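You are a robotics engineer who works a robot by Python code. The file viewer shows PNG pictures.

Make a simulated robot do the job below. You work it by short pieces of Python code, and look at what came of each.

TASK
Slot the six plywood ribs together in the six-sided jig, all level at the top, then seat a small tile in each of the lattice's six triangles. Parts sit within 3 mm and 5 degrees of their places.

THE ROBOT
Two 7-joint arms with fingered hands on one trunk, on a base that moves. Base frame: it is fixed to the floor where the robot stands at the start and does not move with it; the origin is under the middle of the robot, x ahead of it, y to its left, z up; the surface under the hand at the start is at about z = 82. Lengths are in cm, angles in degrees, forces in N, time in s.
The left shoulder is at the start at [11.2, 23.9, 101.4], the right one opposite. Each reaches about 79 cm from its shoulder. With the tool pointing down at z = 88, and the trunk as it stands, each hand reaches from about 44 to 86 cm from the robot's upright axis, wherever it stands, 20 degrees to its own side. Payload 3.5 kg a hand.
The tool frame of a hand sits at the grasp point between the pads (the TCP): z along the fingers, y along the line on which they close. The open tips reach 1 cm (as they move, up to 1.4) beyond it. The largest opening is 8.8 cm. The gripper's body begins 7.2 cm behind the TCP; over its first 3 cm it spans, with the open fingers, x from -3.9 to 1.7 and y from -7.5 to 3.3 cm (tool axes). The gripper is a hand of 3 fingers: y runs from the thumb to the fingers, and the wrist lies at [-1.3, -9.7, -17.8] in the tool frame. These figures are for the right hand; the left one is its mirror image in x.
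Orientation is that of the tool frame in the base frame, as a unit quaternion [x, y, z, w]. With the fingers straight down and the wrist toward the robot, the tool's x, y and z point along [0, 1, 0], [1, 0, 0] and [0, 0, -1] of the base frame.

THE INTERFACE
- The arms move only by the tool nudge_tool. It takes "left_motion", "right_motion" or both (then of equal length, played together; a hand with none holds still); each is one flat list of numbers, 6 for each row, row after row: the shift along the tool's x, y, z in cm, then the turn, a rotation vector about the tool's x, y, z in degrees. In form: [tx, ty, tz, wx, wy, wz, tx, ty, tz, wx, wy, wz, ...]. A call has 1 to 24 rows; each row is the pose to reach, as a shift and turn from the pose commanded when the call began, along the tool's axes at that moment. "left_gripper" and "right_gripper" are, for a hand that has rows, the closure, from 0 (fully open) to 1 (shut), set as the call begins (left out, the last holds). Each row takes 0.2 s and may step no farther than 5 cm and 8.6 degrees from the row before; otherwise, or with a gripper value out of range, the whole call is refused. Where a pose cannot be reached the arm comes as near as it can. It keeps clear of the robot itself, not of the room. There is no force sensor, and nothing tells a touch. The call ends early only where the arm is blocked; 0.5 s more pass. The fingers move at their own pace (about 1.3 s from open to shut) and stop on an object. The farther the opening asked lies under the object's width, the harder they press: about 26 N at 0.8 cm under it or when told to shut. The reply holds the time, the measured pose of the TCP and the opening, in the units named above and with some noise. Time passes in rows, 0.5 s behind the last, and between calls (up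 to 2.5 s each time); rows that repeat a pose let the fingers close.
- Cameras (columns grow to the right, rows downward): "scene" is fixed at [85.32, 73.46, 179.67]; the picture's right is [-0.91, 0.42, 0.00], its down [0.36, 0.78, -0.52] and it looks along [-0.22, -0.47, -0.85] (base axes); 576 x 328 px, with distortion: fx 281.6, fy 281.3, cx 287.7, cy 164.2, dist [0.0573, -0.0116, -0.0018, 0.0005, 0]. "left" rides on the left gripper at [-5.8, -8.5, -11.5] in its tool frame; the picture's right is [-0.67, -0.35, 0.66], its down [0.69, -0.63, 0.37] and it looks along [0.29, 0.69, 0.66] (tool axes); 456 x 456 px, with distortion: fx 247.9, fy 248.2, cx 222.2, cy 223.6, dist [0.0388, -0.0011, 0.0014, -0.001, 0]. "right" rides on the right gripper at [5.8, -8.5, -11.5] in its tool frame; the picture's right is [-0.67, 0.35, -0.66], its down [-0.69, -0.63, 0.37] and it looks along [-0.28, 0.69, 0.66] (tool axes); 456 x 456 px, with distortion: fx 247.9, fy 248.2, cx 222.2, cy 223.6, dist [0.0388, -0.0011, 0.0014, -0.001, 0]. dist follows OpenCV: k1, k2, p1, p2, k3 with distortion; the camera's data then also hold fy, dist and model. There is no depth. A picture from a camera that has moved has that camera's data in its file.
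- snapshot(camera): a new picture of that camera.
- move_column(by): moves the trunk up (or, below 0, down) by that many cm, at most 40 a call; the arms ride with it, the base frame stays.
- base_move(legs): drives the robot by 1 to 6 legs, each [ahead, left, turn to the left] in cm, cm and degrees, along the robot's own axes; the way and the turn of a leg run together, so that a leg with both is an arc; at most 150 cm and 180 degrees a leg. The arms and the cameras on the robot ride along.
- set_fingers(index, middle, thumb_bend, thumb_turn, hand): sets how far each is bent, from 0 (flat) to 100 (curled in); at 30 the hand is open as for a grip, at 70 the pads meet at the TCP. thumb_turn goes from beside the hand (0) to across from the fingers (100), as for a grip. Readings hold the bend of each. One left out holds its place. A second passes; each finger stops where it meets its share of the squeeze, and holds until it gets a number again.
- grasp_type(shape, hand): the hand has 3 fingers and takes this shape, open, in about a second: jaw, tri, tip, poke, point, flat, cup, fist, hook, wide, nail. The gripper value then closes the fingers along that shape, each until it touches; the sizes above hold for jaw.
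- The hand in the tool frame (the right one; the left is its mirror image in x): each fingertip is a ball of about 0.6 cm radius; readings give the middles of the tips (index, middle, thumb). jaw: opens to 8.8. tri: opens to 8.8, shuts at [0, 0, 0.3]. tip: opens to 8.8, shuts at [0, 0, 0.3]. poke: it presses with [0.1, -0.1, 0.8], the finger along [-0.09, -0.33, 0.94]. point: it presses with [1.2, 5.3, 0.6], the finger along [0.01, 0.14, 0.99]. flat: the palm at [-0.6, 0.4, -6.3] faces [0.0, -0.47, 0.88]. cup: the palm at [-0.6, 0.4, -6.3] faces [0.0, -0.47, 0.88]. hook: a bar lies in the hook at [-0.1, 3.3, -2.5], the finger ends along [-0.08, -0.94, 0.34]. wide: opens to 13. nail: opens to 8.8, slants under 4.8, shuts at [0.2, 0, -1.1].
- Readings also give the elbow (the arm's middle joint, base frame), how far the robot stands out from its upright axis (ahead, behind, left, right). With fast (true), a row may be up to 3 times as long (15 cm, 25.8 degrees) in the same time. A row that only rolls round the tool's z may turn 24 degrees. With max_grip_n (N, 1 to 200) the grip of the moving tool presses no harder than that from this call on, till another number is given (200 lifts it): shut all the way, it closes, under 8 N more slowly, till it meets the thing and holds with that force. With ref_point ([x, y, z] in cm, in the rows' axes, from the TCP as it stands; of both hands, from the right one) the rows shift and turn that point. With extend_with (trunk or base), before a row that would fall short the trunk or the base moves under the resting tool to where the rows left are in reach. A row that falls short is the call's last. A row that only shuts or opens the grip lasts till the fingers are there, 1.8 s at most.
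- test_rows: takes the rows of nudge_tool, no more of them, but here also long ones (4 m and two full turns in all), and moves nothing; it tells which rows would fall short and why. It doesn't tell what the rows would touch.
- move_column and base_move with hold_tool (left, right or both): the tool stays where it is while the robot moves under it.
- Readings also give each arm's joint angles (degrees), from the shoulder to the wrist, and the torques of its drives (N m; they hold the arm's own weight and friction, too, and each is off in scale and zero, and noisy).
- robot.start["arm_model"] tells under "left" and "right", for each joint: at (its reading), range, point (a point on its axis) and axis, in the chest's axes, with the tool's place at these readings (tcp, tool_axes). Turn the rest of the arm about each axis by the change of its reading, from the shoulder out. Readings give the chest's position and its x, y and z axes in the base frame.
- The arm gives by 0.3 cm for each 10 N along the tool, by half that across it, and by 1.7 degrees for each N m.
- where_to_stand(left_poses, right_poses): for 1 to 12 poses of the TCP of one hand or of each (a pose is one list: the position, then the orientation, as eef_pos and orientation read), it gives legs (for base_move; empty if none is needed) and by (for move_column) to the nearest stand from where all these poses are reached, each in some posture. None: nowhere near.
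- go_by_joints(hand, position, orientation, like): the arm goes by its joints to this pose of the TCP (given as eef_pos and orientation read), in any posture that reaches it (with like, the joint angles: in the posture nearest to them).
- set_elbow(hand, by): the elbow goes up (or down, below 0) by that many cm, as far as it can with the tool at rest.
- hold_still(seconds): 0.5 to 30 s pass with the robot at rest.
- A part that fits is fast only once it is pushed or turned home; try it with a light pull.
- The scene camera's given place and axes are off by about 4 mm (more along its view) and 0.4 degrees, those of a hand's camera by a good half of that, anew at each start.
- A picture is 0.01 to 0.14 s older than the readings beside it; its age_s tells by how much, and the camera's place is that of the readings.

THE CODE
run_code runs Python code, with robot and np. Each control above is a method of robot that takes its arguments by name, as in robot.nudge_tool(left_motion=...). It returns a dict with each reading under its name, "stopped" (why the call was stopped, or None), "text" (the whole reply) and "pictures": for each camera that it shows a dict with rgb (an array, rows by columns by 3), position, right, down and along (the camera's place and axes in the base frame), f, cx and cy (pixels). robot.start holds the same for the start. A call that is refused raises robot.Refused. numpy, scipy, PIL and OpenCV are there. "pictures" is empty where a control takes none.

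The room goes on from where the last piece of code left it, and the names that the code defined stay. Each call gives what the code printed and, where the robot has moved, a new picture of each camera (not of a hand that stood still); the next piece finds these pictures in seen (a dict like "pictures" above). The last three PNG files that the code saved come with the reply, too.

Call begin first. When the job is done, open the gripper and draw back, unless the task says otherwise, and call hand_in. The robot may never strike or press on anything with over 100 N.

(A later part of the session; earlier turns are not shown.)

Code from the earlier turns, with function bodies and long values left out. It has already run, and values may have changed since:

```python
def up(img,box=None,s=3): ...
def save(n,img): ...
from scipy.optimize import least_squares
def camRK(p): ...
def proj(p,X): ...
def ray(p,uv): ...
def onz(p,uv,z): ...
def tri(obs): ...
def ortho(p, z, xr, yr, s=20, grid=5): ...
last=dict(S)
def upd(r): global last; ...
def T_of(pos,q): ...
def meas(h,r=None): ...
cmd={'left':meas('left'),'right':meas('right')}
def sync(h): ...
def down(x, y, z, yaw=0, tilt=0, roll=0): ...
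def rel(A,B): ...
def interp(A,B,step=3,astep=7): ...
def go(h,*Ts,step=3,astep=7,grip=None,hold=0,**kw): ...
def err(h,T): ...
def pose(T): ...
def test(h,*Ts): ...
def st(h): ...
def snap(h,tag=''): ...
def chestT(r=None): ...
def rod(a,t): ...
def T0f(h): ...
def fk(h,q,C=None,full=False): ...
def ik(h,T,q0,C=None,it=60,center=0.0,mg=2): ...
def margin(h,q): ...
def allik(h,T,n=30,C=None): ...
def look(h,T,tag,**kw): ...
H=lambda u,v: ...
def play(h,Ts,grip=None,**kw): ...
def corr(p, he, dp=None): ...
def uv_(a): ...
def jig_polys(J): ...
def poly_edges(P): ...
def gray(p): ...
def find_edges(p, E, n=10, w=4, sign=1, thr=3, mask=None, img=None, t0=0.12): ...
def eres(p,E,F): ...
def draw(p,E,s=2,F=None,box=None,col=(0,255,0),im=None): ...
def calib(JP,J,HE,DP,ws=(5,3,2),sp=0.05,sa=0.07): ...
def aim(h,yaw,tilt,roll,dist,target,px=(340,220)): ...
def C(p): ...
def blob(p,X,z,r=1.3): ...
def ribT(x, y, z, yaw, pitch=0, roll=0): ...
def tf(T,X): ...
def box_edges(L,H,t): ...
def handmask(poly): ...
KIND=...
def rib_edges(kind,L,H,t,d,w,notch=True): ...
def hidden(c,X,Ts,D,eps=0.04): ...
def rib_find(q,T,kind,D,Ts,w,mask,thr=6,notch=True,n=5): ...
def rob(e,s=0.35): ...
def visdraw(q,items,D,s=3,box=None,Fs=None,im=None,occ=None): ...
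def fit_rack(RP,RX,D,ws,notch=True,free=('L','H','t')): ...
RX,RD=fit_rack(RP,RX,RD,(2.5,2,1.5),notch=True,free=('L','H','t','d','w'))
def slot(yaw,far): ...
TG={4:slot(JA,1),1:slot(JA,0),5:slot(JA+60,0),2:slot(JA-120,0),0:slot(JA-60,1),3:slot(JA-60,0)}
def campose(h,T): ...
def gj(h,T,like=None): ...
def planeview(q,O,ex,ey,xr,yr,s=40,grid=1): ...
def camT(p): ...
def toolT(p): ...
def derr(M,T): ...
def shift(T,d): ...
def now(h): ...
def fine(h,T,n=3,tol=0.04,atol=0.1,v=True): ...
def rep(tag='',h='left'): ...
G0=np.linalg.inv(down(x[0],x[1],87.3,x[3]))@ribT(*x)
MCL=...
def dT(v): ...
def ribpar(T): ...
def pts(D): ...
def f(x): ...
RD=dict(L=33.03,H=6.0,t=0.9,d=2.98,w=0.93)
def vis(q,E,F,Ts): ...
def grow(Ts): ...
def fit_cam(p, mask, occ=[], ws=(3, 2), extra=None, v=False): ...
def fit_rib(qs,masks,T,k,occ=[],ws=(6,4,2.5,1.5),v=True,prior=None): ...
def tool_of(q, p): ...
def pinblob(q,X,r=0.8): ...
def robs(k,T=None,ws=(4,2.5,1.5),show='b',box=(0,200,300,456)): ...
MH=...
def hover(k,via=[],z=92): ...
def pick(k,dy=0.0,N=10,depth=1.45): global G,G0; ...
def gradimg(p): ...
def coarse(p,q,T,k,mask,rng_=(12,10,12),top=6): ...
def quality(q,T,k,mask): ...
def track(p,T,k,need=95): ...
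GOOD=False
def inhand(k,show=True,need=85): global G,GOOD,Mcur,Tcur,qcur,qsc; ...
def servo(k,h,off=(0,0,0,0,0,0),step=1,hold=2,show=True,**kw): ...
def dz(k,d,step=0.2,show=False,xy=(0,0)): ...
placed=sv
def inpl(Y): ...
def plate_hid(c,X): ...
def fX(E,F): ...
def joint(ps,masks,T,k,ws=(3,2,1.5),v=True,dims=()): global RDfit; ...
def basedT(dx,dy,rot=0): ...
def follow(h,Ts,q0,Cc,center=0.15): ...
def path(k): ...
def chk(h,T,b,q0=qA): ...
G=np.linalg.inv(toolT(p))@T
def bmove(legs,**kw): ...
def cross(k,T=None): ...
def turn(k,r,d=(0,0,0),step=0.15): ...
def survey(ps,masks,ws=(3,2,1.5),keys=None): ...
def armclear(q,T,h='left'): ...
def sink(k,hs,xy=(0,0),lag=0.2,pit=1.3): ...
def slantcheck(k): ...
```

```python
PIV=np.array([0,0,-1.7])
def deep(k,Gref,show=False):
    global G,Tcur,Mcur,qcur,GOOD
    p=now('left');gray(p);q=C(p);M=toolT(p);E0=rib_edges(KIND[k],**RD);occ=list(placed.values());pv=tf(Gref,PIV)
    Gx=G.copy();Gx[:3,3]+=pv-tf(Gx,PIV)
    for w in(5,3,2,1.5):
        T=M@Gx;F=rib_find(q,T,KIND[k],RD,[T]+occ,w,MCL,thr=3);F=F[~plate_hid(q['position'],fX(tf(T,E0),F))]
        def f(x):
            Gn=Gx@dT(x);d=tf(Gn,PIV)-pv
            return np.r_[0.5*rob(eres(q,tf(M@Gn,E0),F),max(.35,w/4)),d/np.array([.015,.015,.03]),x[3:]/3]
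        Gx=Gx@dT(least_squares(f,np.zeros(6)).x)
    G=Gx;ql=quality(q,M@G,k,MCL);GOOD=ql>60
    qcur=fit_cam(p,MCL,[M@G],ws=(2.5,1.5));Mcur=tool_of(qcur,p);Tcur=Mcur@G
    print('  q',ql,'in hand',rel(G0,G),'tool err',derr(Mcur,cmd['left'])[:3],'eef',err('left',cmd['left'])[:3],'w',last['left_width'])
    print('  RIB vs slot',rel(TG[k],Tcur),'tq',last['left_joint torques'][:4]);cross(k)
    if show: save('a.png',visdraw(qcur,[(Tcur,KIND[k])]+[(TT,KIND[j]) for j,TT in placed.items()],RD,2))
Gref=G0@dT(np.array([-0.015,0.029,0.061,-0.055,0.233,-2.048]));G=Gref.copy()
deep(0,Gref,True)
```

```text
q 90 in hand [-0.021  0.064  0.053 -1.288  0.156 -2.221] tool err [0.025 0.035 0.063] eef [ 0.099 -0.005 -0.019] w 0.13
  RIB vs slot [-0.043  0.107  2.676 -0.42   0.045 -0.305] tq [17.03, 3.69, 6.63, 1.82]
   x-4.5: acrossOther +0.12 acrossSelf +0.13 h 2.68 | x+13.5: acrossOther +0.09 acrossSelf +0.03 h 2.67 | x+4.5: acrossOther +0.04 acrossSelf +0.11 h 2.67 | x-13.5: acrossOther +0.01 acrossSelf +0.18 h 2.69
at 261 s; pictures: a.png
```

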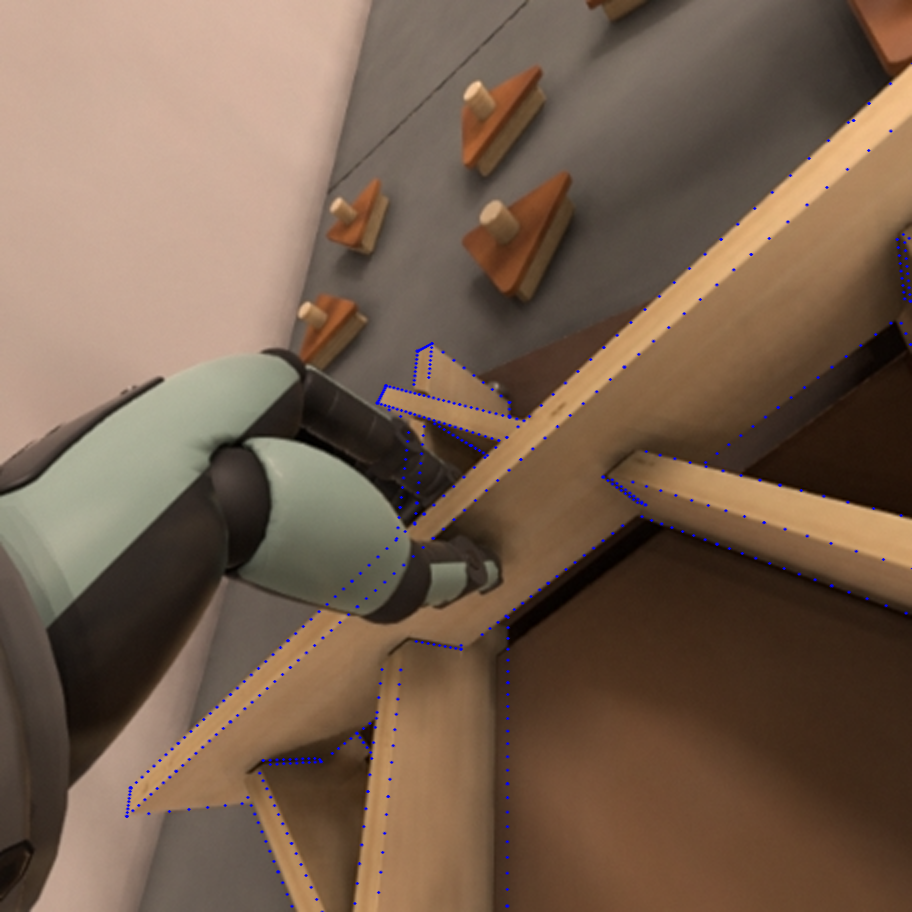

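```python
def sink2(k,ds,lag=0.25,pit=1.4,xy=(0,0)):
    for d in ds:
        h0=rel(TG[k],Tcur)[2]
        go('left',shift(cmd['left'],TG[k][:3,:3]@np.array([xy[0],xy[1],-d])),step=0.13,hold=1);xy=(0,0);deep(k,Gref,True);r=rel(TG[k],Tcur)
        if r[2]-(h0-d)>lag or abs(r[4])>pit or not GOOD: print('HALT');return False
    return True
sink2(0,[0.45,0.5,0.55,0.55],xy=(0,-0.03))
```

```text
q 91 in hand [-0.027  0.055  0.049 -0.993 -0.088 -2.027] tool err [0.004 0.083 0.08 ] eef [0.191 0.117 0.061] w 0.13
  RIB vs slot [-0.046  0.012  2.238 -0.033 -0.065 -0.06 ] tq [16.44, 4.64, 6.88, 1.89]
   x-4.5: acrossOther +0.08 acrossSelf +0.03 h 2.23 | x+13.5: acrossOther +0.08 acrossSelf +0.02 h 2.25 | x+4.5: acrossOther +0.05 acrossSelf +0.05 h 2.24 | x-13.5: acrossOther -0.04 acrossSelf +0.04 h 2.22
  q 91 in hand [ 0.015  0.05   0.048 -1.15   1.069 -2.076] tool err [-0.056  0.044  0.007] eef [ 0.021 -0.063 -0.059] w 0.08
  RIB vs slot [ 0.065  0.021  1.664 -0.258  1.026 -0.165] tq [16.94, 4.37, 6.97, 2.28]
   x-4.5: acrossOther +0.08 acrossSelf +0.04 h 1.75 | x+13.5: acrossOther +0.07 acrossSelf -0.01 h 1.42 | x+4.5: acrossOther +0.06 acrossSelf +0.04 h 1.58 | x-13.5: acrossOther -0.04 acrossSelf +0.07 h 1.91
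  q 76 in hand [-0.027  0.045  0.062 -0.659 -0.262 -2.195] tool err [ 0.013  0.058 -0.004] eef [ 0.011  0.097 -0.119] w 0.02
  RIB vs slot [-0.043  0.03   1.118  0.252 -0.206 -0.178] tq [16.76, 3.9, 6.93, 2.32]
   x-4.5: acrossOther +0.09 acrossSelf +0.07 h 1.10 | x+13.5: acrossOther +0.07 acrossSelf +0.02 h 1.17 | x+4.5: acrossOther +0.01 acrossSelf +0.07 h 1.13 | x-13.5: acrossOther +0.01 acrossSelf +0.10 h 1.07
  q 92 in hand [-0.026  0.033  0.06  -0.165 -0.112 -2.166] tool err [-0.041  0.118  0.051] eef [ 0.091 -0.073 -0.069] w 0.01
  RIB vs slot [-0.018 -0.059  0.62   0.786 -0.114 -0.188] tq [16.5, 3.17, 6.76, 1.9]
   x-4.5: acrossOther +0.06 acrossSelf +0.01 h 0.61 | x+13.5: acrossOther +0.04 acrossSelf -0.04 h 0.65 | x+4.5: acrossOther +0.02 acrossSelf +0.01 h 0.63 | x-13.5: acrossOther +0.01 acrossSelf +0.04 h 0.59
at 266 s; pictures: scene, left, a.png
```

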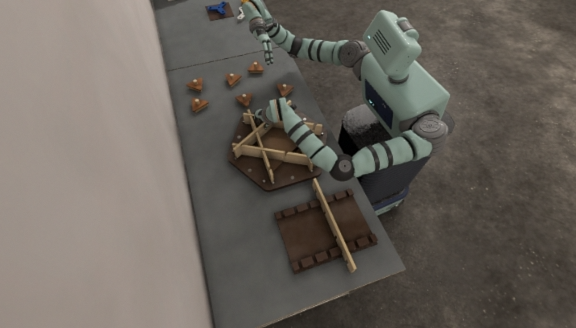

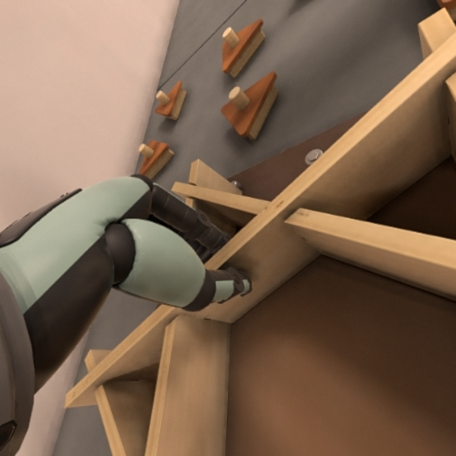

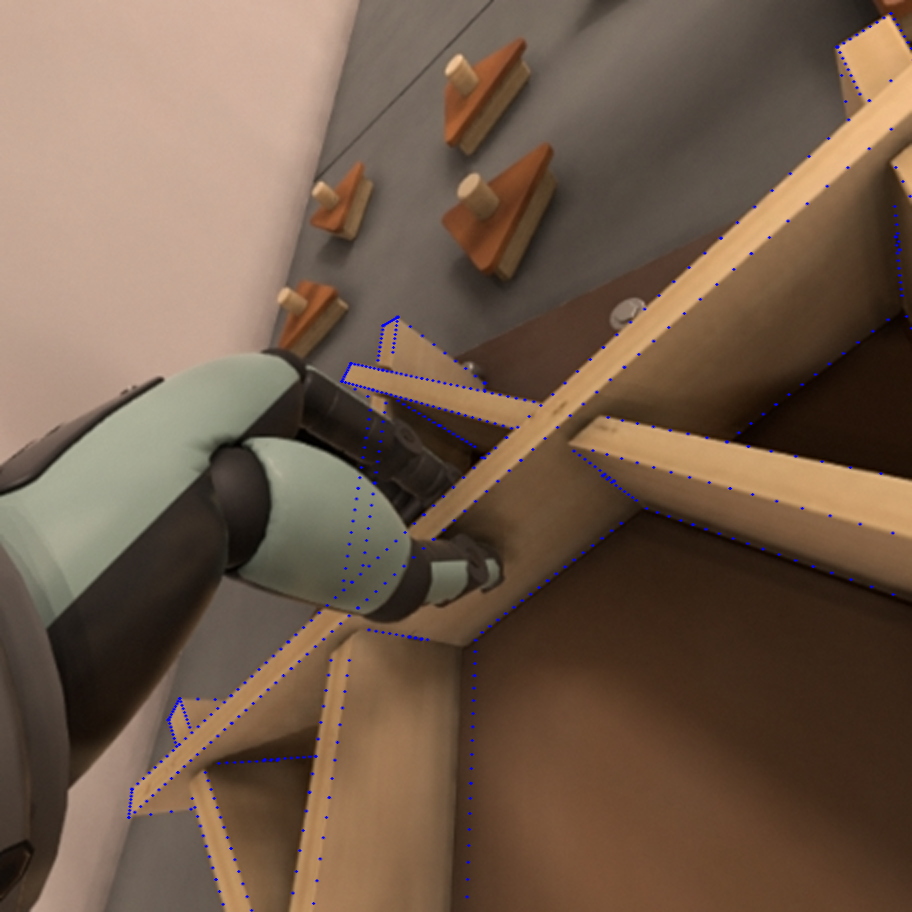

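```python
sink2(0,[0.55,0.3],lag=0.4)
```

```text
q 76 in hand [-0.038  0.068  0.063 -0.982 -0.417 -2.146] tool err [-0.025  0.13   0.101] eef [0.091 0.087 0.091] w 0.01
  RIB vs slot [-0.049 -0.03   0.123 -0.01  -0.363 -0.142] tq [16.47, 3.53, 6.64, 2.49]
   x-4.5: acrossOther +0.04 acrossSelf -0.00 h 0.09 | x+13.5: acrossOther +0.03 acrossSelf -0.04 h 0.21 | x+4.5: acrossOther +0.05 acrossSelf +0.00 h 0.15 | x-13.5: acrossOther -0.03 acrossSelf +0.02 h 0.04
  q 77 in hand [-0.029  0.074  0.09  -1.233 -0.234 -2.084] tool err [-0.019  0.112  0.28 ] eef [ 0.031 -0.023  0.121] w 0.11
  RIB vs slot [-0.038 -0.005  0.03  -0.277 -0.155 -0.098] tq [14.37, 3.52, 5.25, 1.35]
   x-4.5: acrossOther +0.04 acrossSelf +0.00 h 0.02 | x+13.5: acrossOther +0.04 acrossSelf -0.02 h 0.07 | x+4.5: acrossOther +0.06 acrossSelf +0.02 h 0.04 | x-13.5: acrossOther -0.05 acrossSelf +0.02 h -0.01
at 268 s; pictures: scene, left, a.png
```

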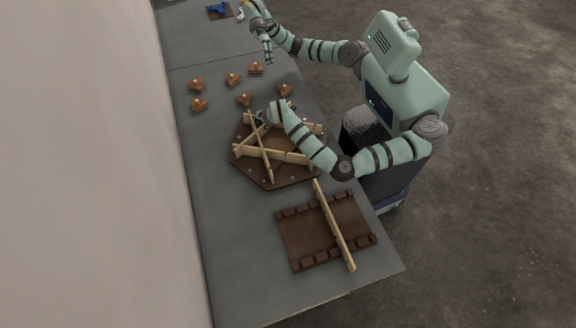

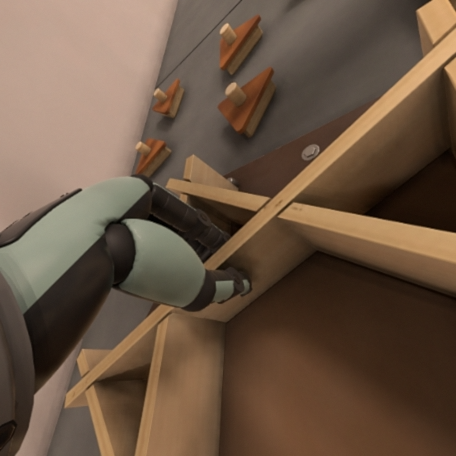

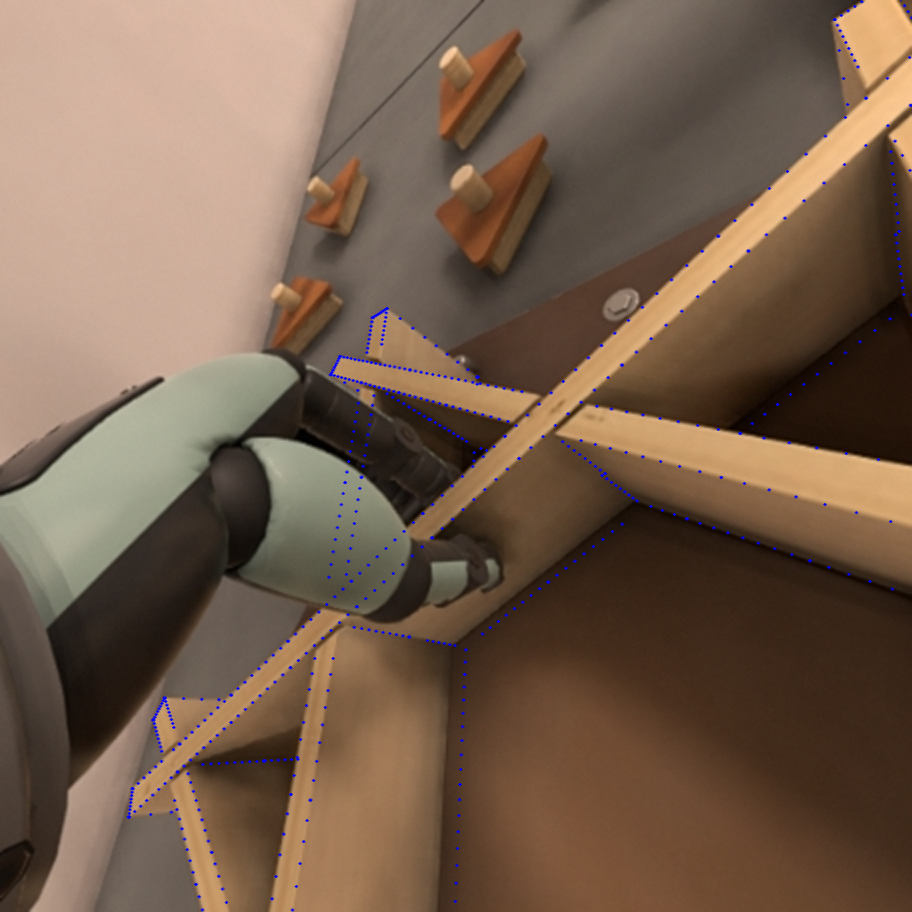

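```python
go('left',shift(cmd['left'],[0,0,0.18]))
go('left',cmd['left'],grip=0.82,hold=3);print(last['left_width'],last['left_fingertips'])
go('left',shift(cmd['left'],[0,0,4]),step=0.7)
placed[0]=TG[0]@dT(np.array([-0.03,0,0.03,0,0,-0.05]))
x=RX[3]
print(test('left',down(62,20,100,-45),down(x[0],x[1],96,-5.6),down(x[0],x[1],87,-5.6),down(x[0],x[1],97,-5.6),down(58,33,97,-40),down(57.2,18.1,96,-65.6),down(57.2,18.1,88,-65.6)))
hover(3,[down(63.6,3.9,97,-63),down(62,20,100,-45)])
```

```text
1.75 [[-0.57, 1.33, 0.3], [1.07, 1.5, 0.34], [-0.04, -1.47, 0.25]]
every row is in reach
left fingertips at the last pose, as now bent (base frame): [[57.3, 16.7, 87.7], [58.7, 17.2, 87.7], [56.6, 19.5, 87.7]]
left t 277.3 pos [57.87 50.68 91.91] yaw -5.43 z [ 0.001  0.001 -1.   ] err [ 0.115  0.245 -0.09   0.077 -0.085  0.197] w 2.46 q [69.3, 103.9, -41.5, 125.4, 100.4, -71.6, 66.2]
  rib [57.671 50.585 88.939 -5.832 -0.378  0.506] n 155 med 0.15
rack [57.755 50.435 88.75  -5.626  0.     0.   ] tool [ 0.014  0.268 -0.     0.071 -0.096  0.115]
at 277 s; pictures: scene, left, a.png
```

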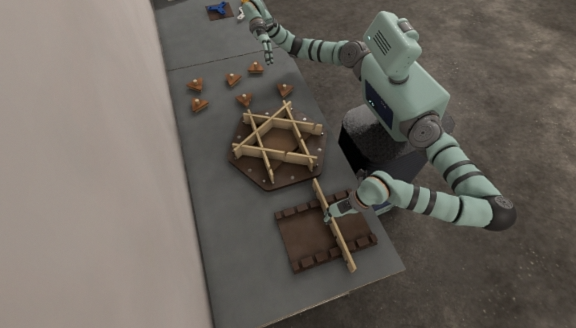

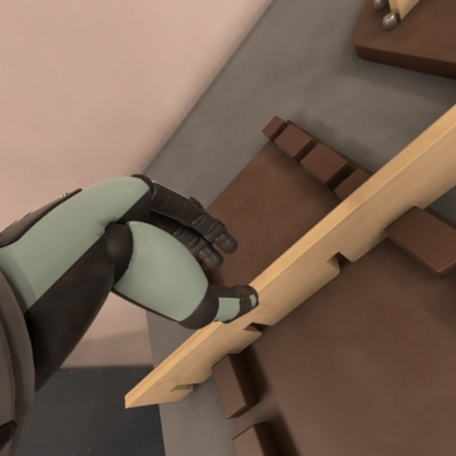

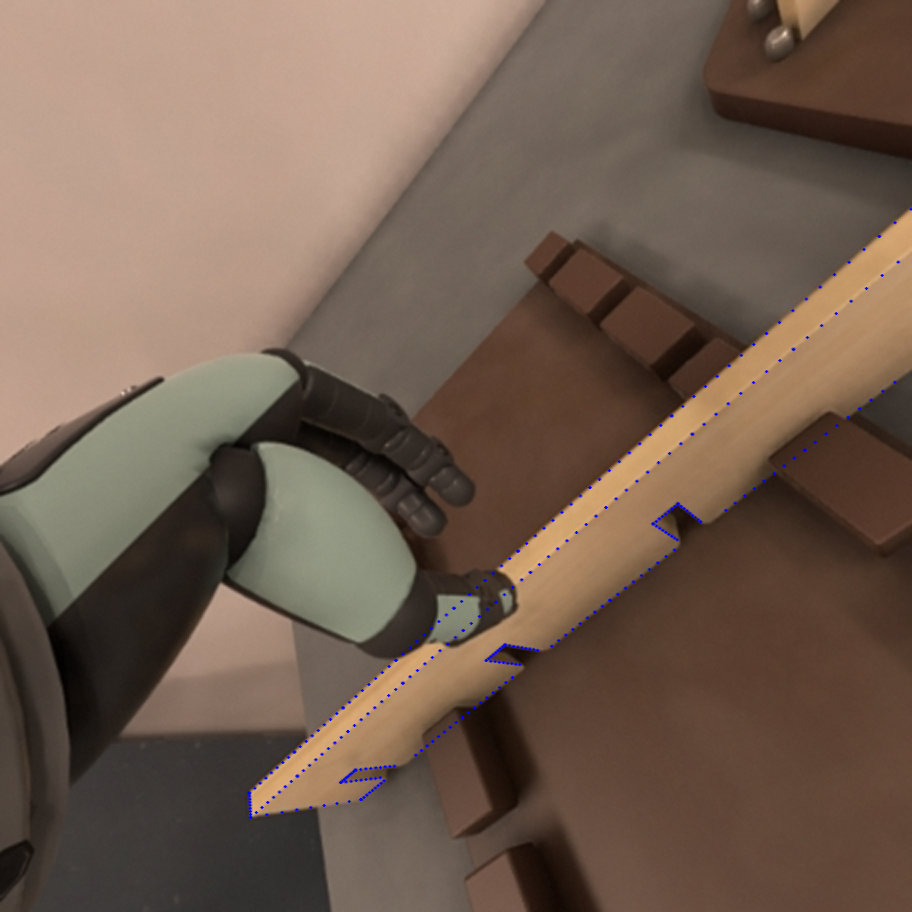

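```python
cmd['left']=shift(cmd['left'],[0.07,0.12,0])
pick(3);slantcheck(3)
go('left',down(58,50,97,-5.6),down(58,33,97,-40),down(57.2,18.1,96.5,-65),step=2,astep=4,hold=2);st('left');print(last['left_elbow'])
inhand(3,show=False);cross(3)
servo(3,6.8,(0,0.03,0,0,0,0),show=False);cross(3)
servo(3,6.35,(0,0.03,0,0,0,0),step=0.3);cross(3)
```

```text
down cam [-0.119  0.107  0.086  0.174 -0.204  0.171] | eef [-0.025 -0.015 -0.05 ] w 2.46 tq [6.86, 9.18, 6.53, -0.16, -0.15, 0.23, 0.08]
closed cam [-0.12   0.1    0.123  0.217 -0.229  0.131] | eef [-0.035 -0.025 -0.01 ] w 0.34 tq [7.13, 8.58, 6.53, -0.53, -0.2, 0.1, 0.09]
[[-0.42, 0.79, 0.32], [0.91, 0.68, 0.37], [0.0, -0.96, 0.19]]
lifted cam [-0.021 -0.04  -0.179  0.091 -0.092  0.168] | eef [ 0.025 -0.065 -0.18 ] w 0.3 tq [7.91, 7.24, 7.03, -1.47, -0.16, 0.19, 0.05]
[[-0.42, 0.79, 0.32], [0.9, 0.66, 0.32], [0.0, -0.96, 0.19]]
  rib [57.949 50.381 96.75  -0.984  1.454 -2.336] n 91 med 0.33
in hand [-0.01   0.118  0.179 -2.478  1.265  4.5  ]
near type 132 59 0.16267795472666047
far type 91 23 0.9223527593061563
left t 288.8 pos [57.01 18.02 96.45] yaw -64.82 z [ 0.003 -0.003 -1.   ] err [-0.19  -0.08  -0.05  -0.199 -0.161  0.182] w 0.35 q [96.4, 46.7, -46.2, 107.2, 112.1, -92.4, 43.8]
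[47.06, 53.12, 103.02]
  n [[21, 312, 166]] med ['0.19'] sd [0.021 0.021 0.024 0.171 0.094 0.064] {}
  q 133 in hand [-0.161 -0.079  0.047 -0.059 -0.236  2.068] tool err [-0.151  0.045  0.005 -0.12  -0.191  0.263] w 0.35 [[-0.58, 0.63, 0.3], [1.06, 0.54, 0.29], [0.13, -1.01, 0.27]]
  RIB vs slot [-0.074 -0.192  8.272  0.134 -0.116  2.95 ]  bottom xy [-0.062 -0.178] tq [14.06, 4.9, 7.44, 0.62]
   x-13.5: acrossOther -0.39 acrossSelf -0.88 h 8.24 | x+4.5: acrossOther +0.12 acrossSelf +0.06 h 8.28 | x+13.5: acrossOther -0.18 acrossSelf +0.56 h 8.30 | x-4.5: acrossOther -0.27 acrossSelf -0.40 h 8.26
  n [[20, 303, 164]] med ['0.18'] sd [0.021 0.02  0.024 0.166 0.095 0.065] {}
  q 130 in hand [-0.18  -0.077  0.047 -0.081 -0.402  1.958] tool err [-0.214  0.11   0.06   0.152 -0.153 -0.028] w 0.35 [[-0.58, 0.63, 0.3], [1.06, 0.54, 0.29], [0.13, -1.01, 0.27]]
  RIB vs slot [ 0.02  -0.04   6.856 -0.296 -0.079 -0.399]  bottom xy [ 0.028 -0.071] tq [14.5, 4.18, 7.25, 0.44]
   x-13.5: acrossOther +0.00 acrossSelf +0.04 h 6.84 | x+4.5: acrossOther -0.04 acrossSelf -0.07 h 6.86 | x+13.5: acrossOther +0.06 acrossSelf -0.10 h 6.87 | x-4.5: acrossOther -0.01 acrossSelf -0.00 h 6.85
  n [[23, 292, 167]] med ['0.19'] sd [0.021 0.021 0.025 0.167 0.097 0.065] {}
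  q 128 in hand [-0.162 -0.06   0.043 -0.204 -0.357  2.576] tool err [-0.121  0.012  0.111  0.248 -0.348  0.121] w 0.35 [[-0.58, 0.63, 0.3], [1.06, 0.54, 0.29], [0.03, -0.95, 0.3]]
  RIB vs slot [-0.022  0.172  6.398 -0.124  0.264  0.766]  bottom xy [-0.049  0.159] tq [14.26, 4.13, 7.33, 0.76]
   x-13.5: acrossOther +0.04 acrossSelf -0.01 h 6.46 | x+4.5: acrossOther +0.19 acrossSelf +0.24 h 6.38 | x+13.5: acrossOther -0.12 acrossSelf +0.40 h 6.34 | x-4.5: acrossOther -0.01 acrossSelf +0.13 h 6.42
at 291 s; pictures: scene, left, a.png
```

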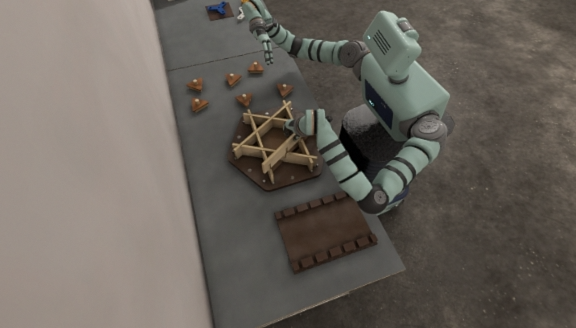

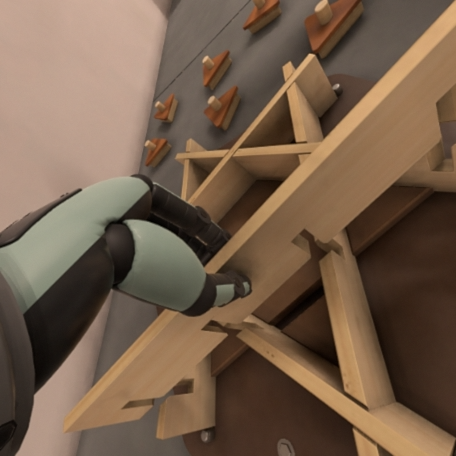

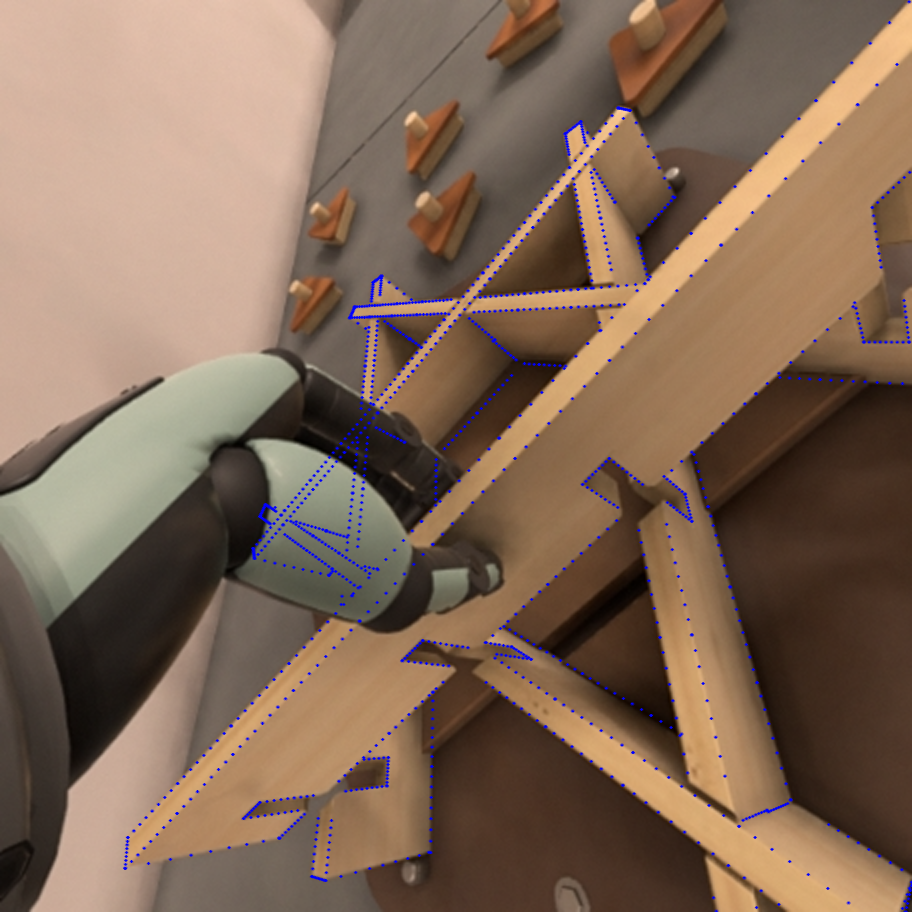

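```python
turn(3,(0,-0.15,-0.55),(0.02,-0.11,-0.1))
```

```text
n [[26, 299, 167]] med ['0.20'] sd [0.02  0.021 0.024 0.168 0.095 0.065] {}
  q 130 in hand [-0.156 -0.056  0.039 -0.252 -0.13   2.552] tool err [-0.145 -0.036  0.041 -0.063 -0.197  0.15 ] w 0.35 [[-0.58, 0.63, 0.3], [1.06, 0.54, 0.29], [0.03, -0.95, 0.3]]
  RIB vs slot [0.035 0.096 6.223 0.05  0.076 0.222]  bottom xy [0.027 0.101] tq [14.66, 4.94, 7.13, 0.93]
   x-13.5: acrossOther +0.01 acrossSelf +0.05 h 6.24 | x+4.5: acrossOther +0.07 acrossSelf +0.13 h 6.22 | x+13.5: acrossOther -0.09 acrossSelf +0.20 h 6.21 | x-4.5: acrossOther +0.05 acrossSelf +0.10 h 6.23
at 291 s; pictures: scene
```

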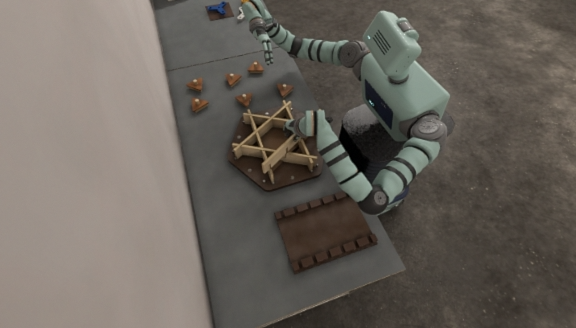

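```python
Gref=G.copy()
turn(3,(0,0,-0.25),(-0.01,-0.07,-0.9),step=0.25)
r=rel(TG[3],Tcur);assert abs(r[2]-5.32)<0.2 and abs(r[4])<1
Gref=G.copy()
go('left',shift(cmd['left'],[0,0,-1.75]),step=0.3,hold=1);deep(3,Gref,True)
```

```text
n [[17, 290, 172]] med ['0.19'] sd [0.02  0.02  0.023 0.163 0.093 0.064] {}
  q 136 in hand [-0.158 -0.053  0.033 -0.289 -0.199  2.671] tool err [-0.063  0.016  0.087 -0.046 -0.151 -0.095] w 0.35 [[-0.58, 0.63, 0.3], [1.06, 0.54, 0.29], [0.03, -0.95, 0.3]]
  RIB vs slot [-0.074  0.018  5.364 -0.023 -0.027 -0.154]  bottom xy [-0.072  0.016] tq [14.51, 4.01, 7.24, 0.83]
   x-13.5: acrossOther +0.10 acrossSelf +0.06 h 5.36 | x+4.5: acrossOther +0.10 acrossSelf +0.02 h 5.37 | x+13.5: acrossOther +0.08 acrossSelf +0.03 h 5.37 | x-4.5: acrossOther -0.06 acrossSelf +0.05 h 5.36
  q 108 in hand [-0.165 -0.072  0.016  0.194 -0.675  2.944] tool err [-0.075 -0.007  0.049] eef [0.024 0.002 0.087] w 0.27
  RIB vs slot [-0.062  0.014  3.558  0.529 -0.516  0.099] tq [14.6, 4.91, 7.32, 1.19]
   x-13.5: acrossOther +0.04 acrossSelf +0.02 h 3.44 | x+4.5: acrossOther +0.08 acrossSelf +0.06 h 3.60 | x+13.5: acrossOther -0.03 acrossSelf +0.11 h 3.68 | x-4.5: acrossOther +0.01 acrossSelf +0.05 h 3.52
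at 294 s; pictures: scene, left, a.png
```

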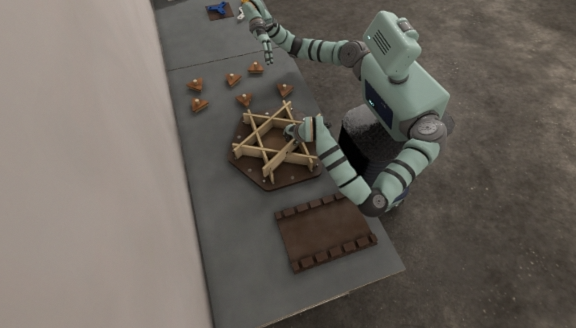

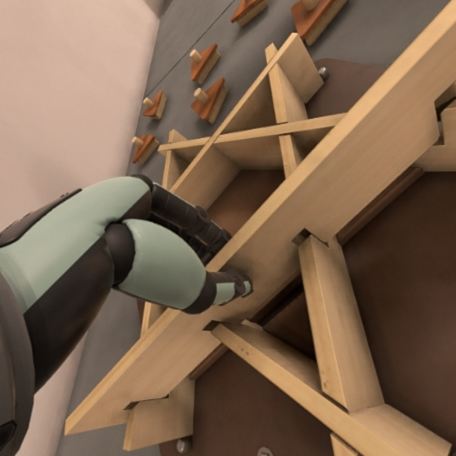

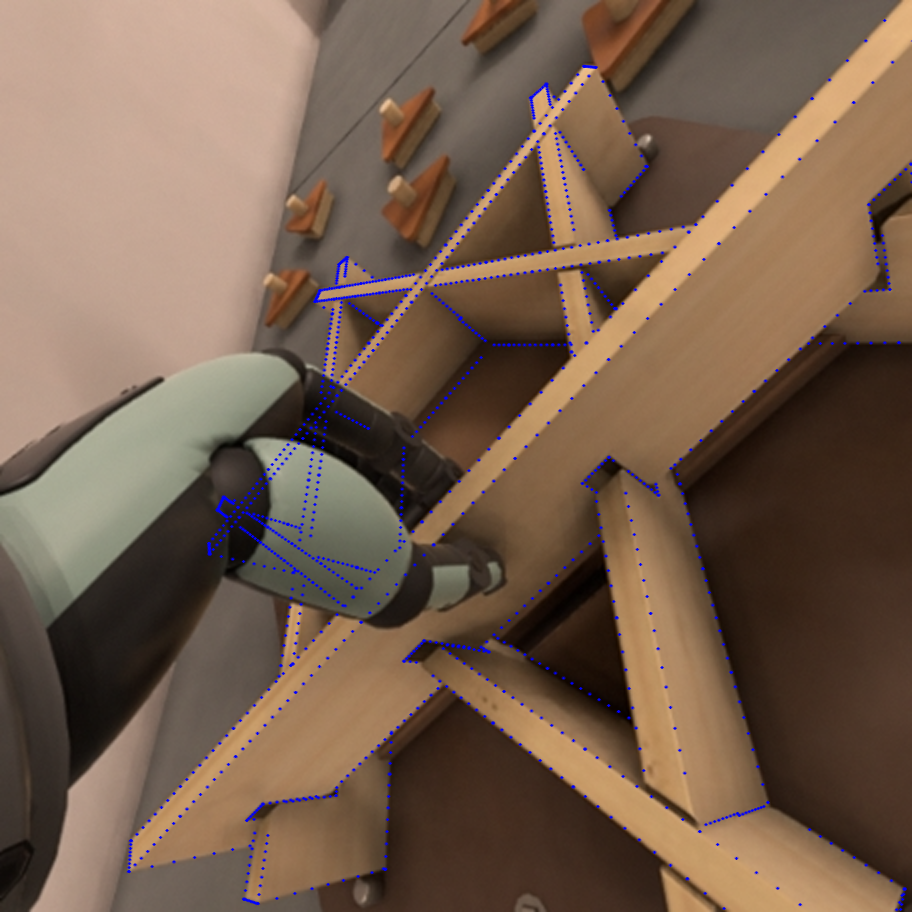

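```python
sink2(3,[0.6,0.45,0.45,0.5,0.5,0.5],xy=(0.03,0))
```

```text
q 104 in hand [-0.154 -0.088  0.009  0.601 -0.162  2.923] tool err [-0.108  0.06  -0.006] eef [-0.089 -0.066 -0.033] w 0.27
  RIB vs slot [-0.019 -0.078  2.897  0.964  0.024  0.07 ] tq [14.17, 5.17, 7.28, 1.18]
   x-13.5: acrossOther +0.03 acrossSelf -0.04 h 2.90 | x+4.5: acrossOther +0.07 acrossSelf -0.01 h 2.90 | x+13.5: acrossOther +0.01 acrossSelf +0.04 h 2.89 | x-4.5: acrossOther -0.03 acrossSelf -0.01 h 2.90
  q 102 in hand [-0.163 -0.081  0.014  0.392 -0.482  2.827] tool err [-0.06   0.001 -0.022] eef [-0.009 -0.106  0.067] w 0.23
  RIB vs slot [-0.047  0.006  2.434  0.656 -0.323 -0.064] tq [14.31, 4.25, 7.4, 1.52]
   x-13.5: acrossOther +0.07 acrossSelf +0.06 h 2.36 | x+4.5: acrossOther +0.08 acrossSelf +0.05 h 2.46 | x+13.5: acrossOther -0.01 acrossSelf +0.08 h 2.51 | x-4.5: acrossOther +0.01 acrossSelf +0.07 h 2.41
  q 101 in hand [-0.161 -0.076  0.007  0.132 -0.421  2.784] tool err [-0.055 -0.002 -0.024] eef [-0.019 -0.086 -0.153] w 0.24
  RIB vs slot [-0.049  0.014  1.976  0.451 -0.247 -0.134] tq [14.41, 4.45, 7.2, 1.08]
   x-13.5: acrossOther +0.08 acrossSelf +0.07 h 1.92 | x+4.5: acrossOther +0.08 acrossSelf +0.04 h 2.00 | x+13.5: acrossOther +0.01 acrossSelf +0.06 h 2.03 | x-4.5: acrossOther -0.00 acrossSelf +0.07 h 1.96
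  q 97 in hand [-0.173 -0.073  0.007 -0.059 -0.868  2.806] tool err [-0.021  0.038 -0.03 ] eef [ 0.091 -0.086 -0.163] w 0.24
  RIB vs slot [-0.108 -0.005  1.47   0.238 -0.683 -0.1  ] tq [14.13, 4.88, 7.7, 1.09]
   x-13.5: acrossOther +0.07 acrossSelf +0.04 h 1.31 | x+4.5: acrossOther +0.08 acrossSelf +0.01 h 1.52 | x+13.5: acrossOther +0.04 acrossSelf +0.03 h 1.63 | x-4.5: acrossOther -0.03 acrossSelf +0.04 h 1.42
  q 96 in hand [-0.166 -0.065  0.015  0.036 -0.417  2.829] tool err [-0.071  0.031  0.038] eef [-0.019 -0.136 -0.033] w 0.23
  RIB vs slot [-0.052 -0.009  1.046  0.28  -0.253 -0.026] tq [14.76, 3.92, 7.3, 1.39]
   x-13.5: acrossOther +0.05 acrossSelf +0.02 h 0.99 | x+4.5: acrossOther +0.07 acrossSelf +0.02 h 1.07 | x+13.5: acrossOther +0.02 acrossSelf +0.05 h 1.11 | x-4.5: acrossOther -0.03 acrossSelf +0.03 h 1.03
  q 91 in hand [-0.155 -0.067  0.022  0.065 -0.283  2.818] tool err [-0.119  0.026  0.003] eef [-0.039 -0.056 -0.283] w 0.23
  RIB vs slot [ 0.006 -0.029  0.519  0.347 -0.071 -0.036] tq [14.05, 4.88, 7.17, 1.49]
   x-13.5: acrossOther +0.01 acrossSelf +0.00 h 0.50 | x+4.5: acrossOther +0.03 acrossSelf +0.00 h 0.52 | x+13.5: acrossOther -0.01 acrossSelf +0.03 h 0.54 | x-4.5: acrossOther +0.00 acrossSelf +0.01 h 0.51
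at 301 s; pictures: scene, left, a.png
```

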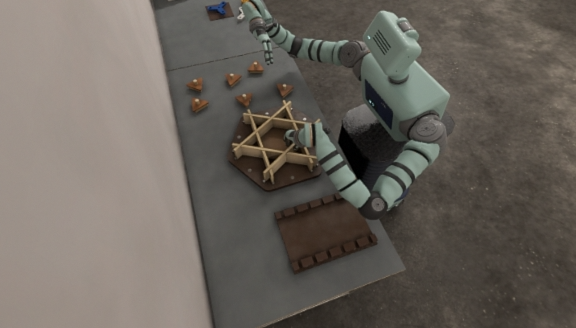

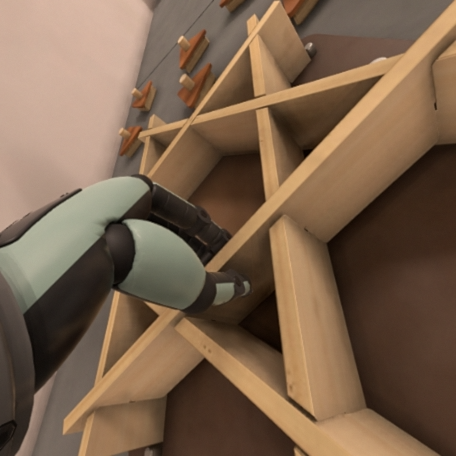

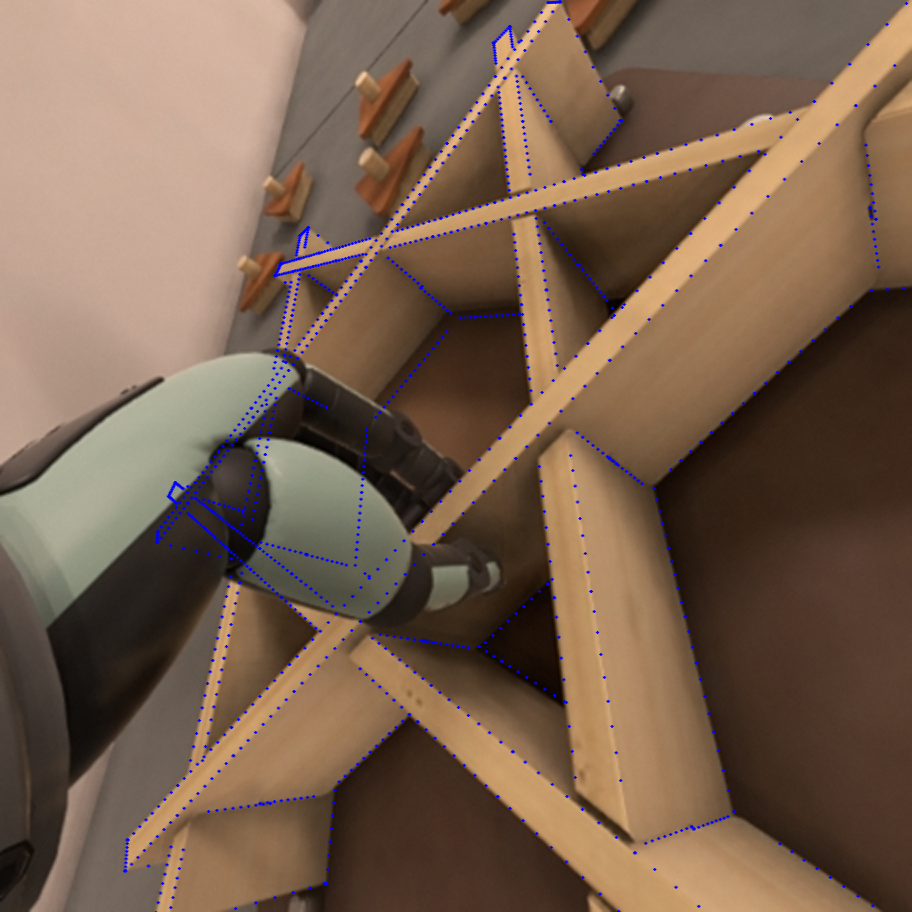

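```python
sink2(3,[0.45,0.3],lag=0.4)
assert rel(TG[3],Tcur)[2]<0.15
go('left',shift(cmd['left'],[0,0,0.18]))
go('left',cmd['left'],grip=0.8,hold=3)
go('left',shift(cmd['left'],[0,0,4]),step=0.7)
placed[3]=TG[3]@dT(np.array([0,0,0.03,0,0,0]))
L=[down(62,22,102,-70,5),down(67,22,103,-85,5),down(60,23,104,-40,10),down(56,20,103,-20,10)]
t=test('left',*L);print(t[:200]);assert 'every row' in t
ps=[look('left',TT,'C2') for TT in L]
qs=survey(ps,[MH]*4,ws=(3,2,1.5))
save('b.png',np.vstack([np.hstack([p['rgb'] for p in ps[:2]]),np.hstack([p['rgb'] for p in ps[2:]])]))
```

```text
q 82 in hand [-0.169 -0.069  0.013 -0.001 -0.666  2.709] tool err [-0.07   0.027  0.072] eef [ 0.101 -0.146 -0.063] w 0.23
  RIB vs slot [-0.055 -0.011  0.129  0.305 -0.501 -0.151] tq [14.37, 3.44, 7.15, 1.19]
   x-13.5: acrossOther +0.04 acrossSelf +0.04 h 0.01 | x+4.5: acrossOther +0.04 acrossSelf +0.01 h 0.17 | x+13.5: acrossOther +0.02 acrossSelf +0.02 h 0.25 | x-4.5: acrossOther -0.00 acrossSelf +0.04 h 0.09
  q 79 in hand [-0.16  -0.055  0.049 -0.242 -0.293  2.756] tool err [-0.049 -0.01   0.21 ] eef [-0.009 -0.156  0.057] w 0.26
  RIB vs slot [-0.048  0.043  0.003  0.115 -0.078 -0.123] tq [13.13, 3.66, 5.32, 0.88]
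   x-13.5: acrossOther +0.09 acrossSelf +0.08 h -0.02 | x+4.5: acrossOther +0.10 acrossSelf +0.05 h 0.01 | x+13.5: acrossOther +0.03 acrossSelf +0.07 h 0.02 | x-4.5: acrossOther -0.02 acrossSelf +0.08 h -0.00
every row is in reach
left fingertips at the last pose, as now bent (base frame): [[57.0, 18.9, 102.4], [57.7, 20.3, 102.4], [54.6, 20.4, 103.0]]
left t 308.7 pos [ 62.02  21.73 102.  ] yaw -70.18 z [-0.032  0.08  -0.996] err [ 0.02  -0.27   0.    -0.138  0.149 -0.162] w 1.89 q [105.5, 47.1, -46.4, 87.5, 129.4, -103.7, 29.2]
left t 310.0 pos [ 67.2   21.9  102.95] yaw -85.08 z [-0.012  0.084 -0.996] err [ 0.2   -0.1   -0.05  -0.191  0.235 -0.055] w 1.89 q [109.3, 37.7, -44.2, 62.4, 137.5, -114.2, 6.1]
left t 312.1 pos [ 60.05  23.06 103.91] yaw -39.89 z [-0.13   0.113 -0.985] err [ 0.05   0.06  -0.09   0.092 -0.199  0.079] w 1.89 q [117.2, 53.1, -59.2, 95.1, 127.5, -105.1, 65.0]
left t 313.6 pos [ 56.15  19.93 102.92] yaw -19.79 z [-0.164  0.057 -0.985] err [ 0.15  -0.07  -0.08  -0.085  0.061  0.228] w 1.89 q [125.5, 51.3, -68.3, 103.7, 126.0, -106.1, 96.9]
[[0, 472], [0, 470], [0, 490], [0, 457]]
[[-0.041  0.019  0.027  0.04  -0.018  0.006]
 [-0.005  0.102 -0.016  0.011 -0.002 -0.02 ]
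 [-0.037  0.039  0.063 -0.013 -0.013  0.011]
 [ 0.083 -0.161 -0.074 -0.047  0.036 -0.036]]
4 [ 0.106  0.039  0.013  0.395  0.025 -0.003]
1 [ 0.14   0.068  0.062 -0.022  0.116 -0.038]
5 [ 0.048 -0.015  0.075 -0.294  0.135  0.002]
2 [-0.146  0.034  0.053 -0.02  -0.204  0.102]
0 [-0.056  0.099  0.027  0.114 -0.299 -0.1  ]
3 [ 0.006  0.11   0.127  0.013 -0.459 -0.121]
at 314 s; pictures: scene, left, a.png, b.png
```

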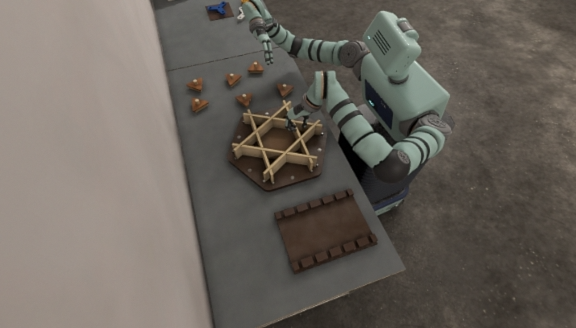

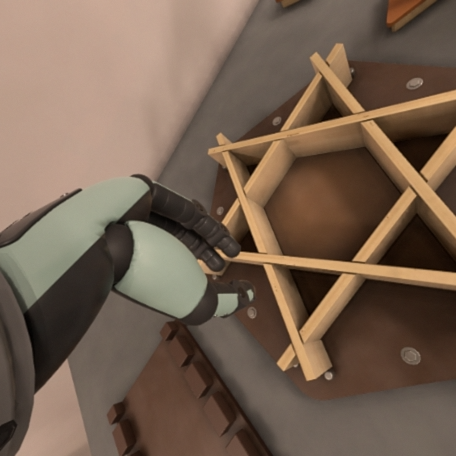

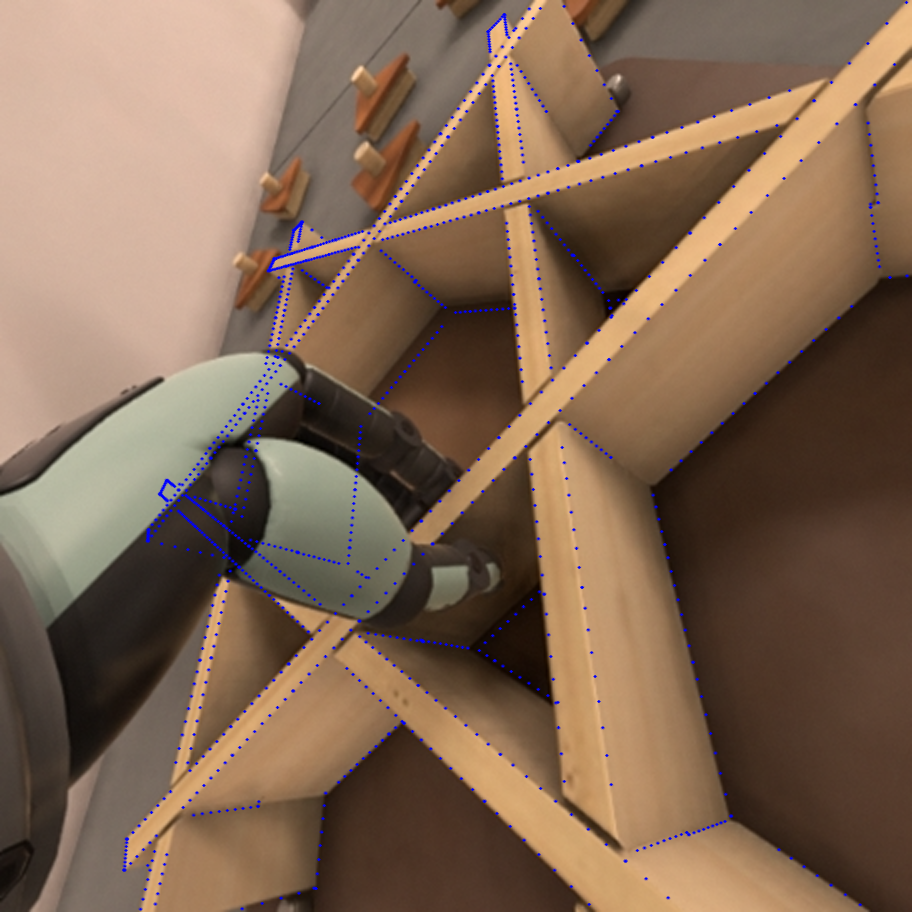

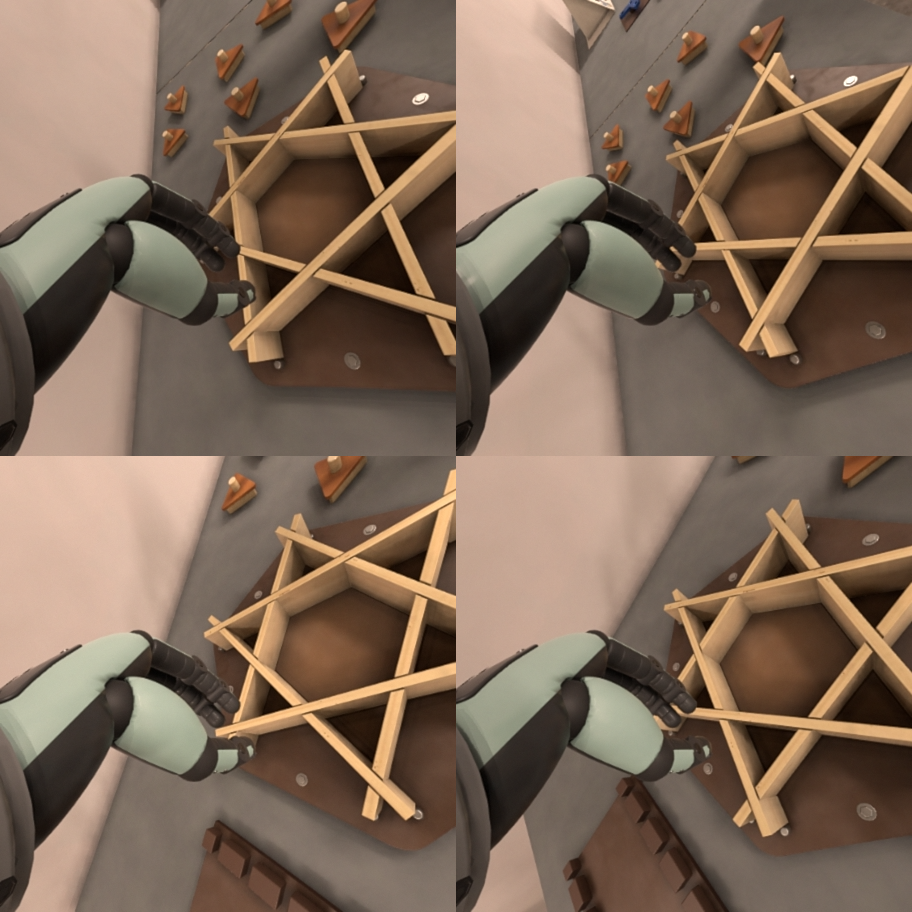

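```python
for k in placed: placed[k]=TG[k]@dT(np.array([0,0,0.03,0,0,0]))
Tl=down(56,57,106,-75,-20)
t=test('left',down(56,40,105,-40),Tl);print(t[:200]);assert 'every row' in t
go('left',down(56,40,105,-40),Tl,hold=1);st('left')
bmove([[-1.5,-17,0]])
upd(robot.hold_still(seconds=0.5));sync('left');sync('right');print(last['chest position'],last['stands out'])
t=test('right',down(52,-28,104,30,-10),down(50,-25,102,0));print(t[:300])
```

```text
left hand would fall short: row 2 (row 2: joint 5 at its end (1 is at the shoulder); short by 1.8 cm and 4.0 degrees; another posture of the arm reaches the last pose; with extend_with the robot looks
Traceback (most recent call last):
  File "code91", line 4, in <module>
    t=test('left',down(56,40,105,-40),Tl);print(t[:200]);assert 'every row' in t
                                                                ^^^^^^^^^^^^^^^^
AssertionError
at 314 s; pictures: scene
```

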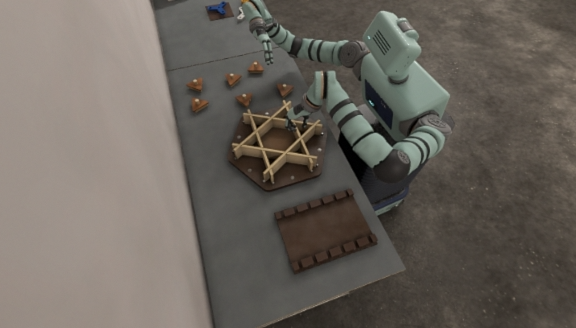

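```python
Tl=down(57,55,105,-55,-10)
t=test('left',down(56,40,105,-35),Tl);print(t[:200]);assert 'every row' in t
go('left',down(56,40,105,-35),Tl,hold=1);st('left')
bmove([[-1.5,-17,0]])
upd(robot.hold_still(seconds=0.5));sync('left');sync('right');print(last['chest position'],last['stands out'])
t=test('right',down(52,-28,104,30,-10),down(50,-25,102,0));print(t[:300])
```

```text
every row is in reach
left fingertips at the last pose, as now bent (base frame): [[57.3, 53.4, 104.9], [58.6, 54.2, 104.9], [56.1, 56.0, 104.5]]
left t 317.2 pos [ 56.89  54.91 104.9 ] yaw -54.58 z [ 0.099 -0.14  -0.985] err [-0.11  -0.09  -0.1    0.094  0.091  0.413] w 1.89 q [78.8, 109.3, -41.8, 96.4, 162.8, -81.6, -16.7]
base [4.97, 1.9, -0.3] None []
left t 319.3 pos [ 55.34  38.08 104.93] yaw -54.59 z [ 0.102 -0.141 -0.985] err [-0.204  0.465 -0.07   0.02  -0.052  0.12 ] w 1.89 q [78.8, 109.2, -41.8, 96.3, 162.8, -81.6, -16.7]
right t 319.3 pos [ 52.65 -28.07 105.92] yaw 79.52 z [ 0.103  0.563 -0.82 ] err [-0.391  0.659  0.09  -0.109  0.01  -0.303] w 8.81 q [51.4, 63.9, 21.1, 94.6, 164.2, -114.1, 2.4]
[11.19, 2.25, 102.43] [54.3, 24.8, 58.4, 55.9]
every row is in reach
right fingertips at the last pose, as now bent (base frame): [[54.8, -24.4, 101.8], [54.9, -25.8, 101.7], [44.9, -25.0, 101.9]]
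at 320 s; pictures: scene, right, left
```

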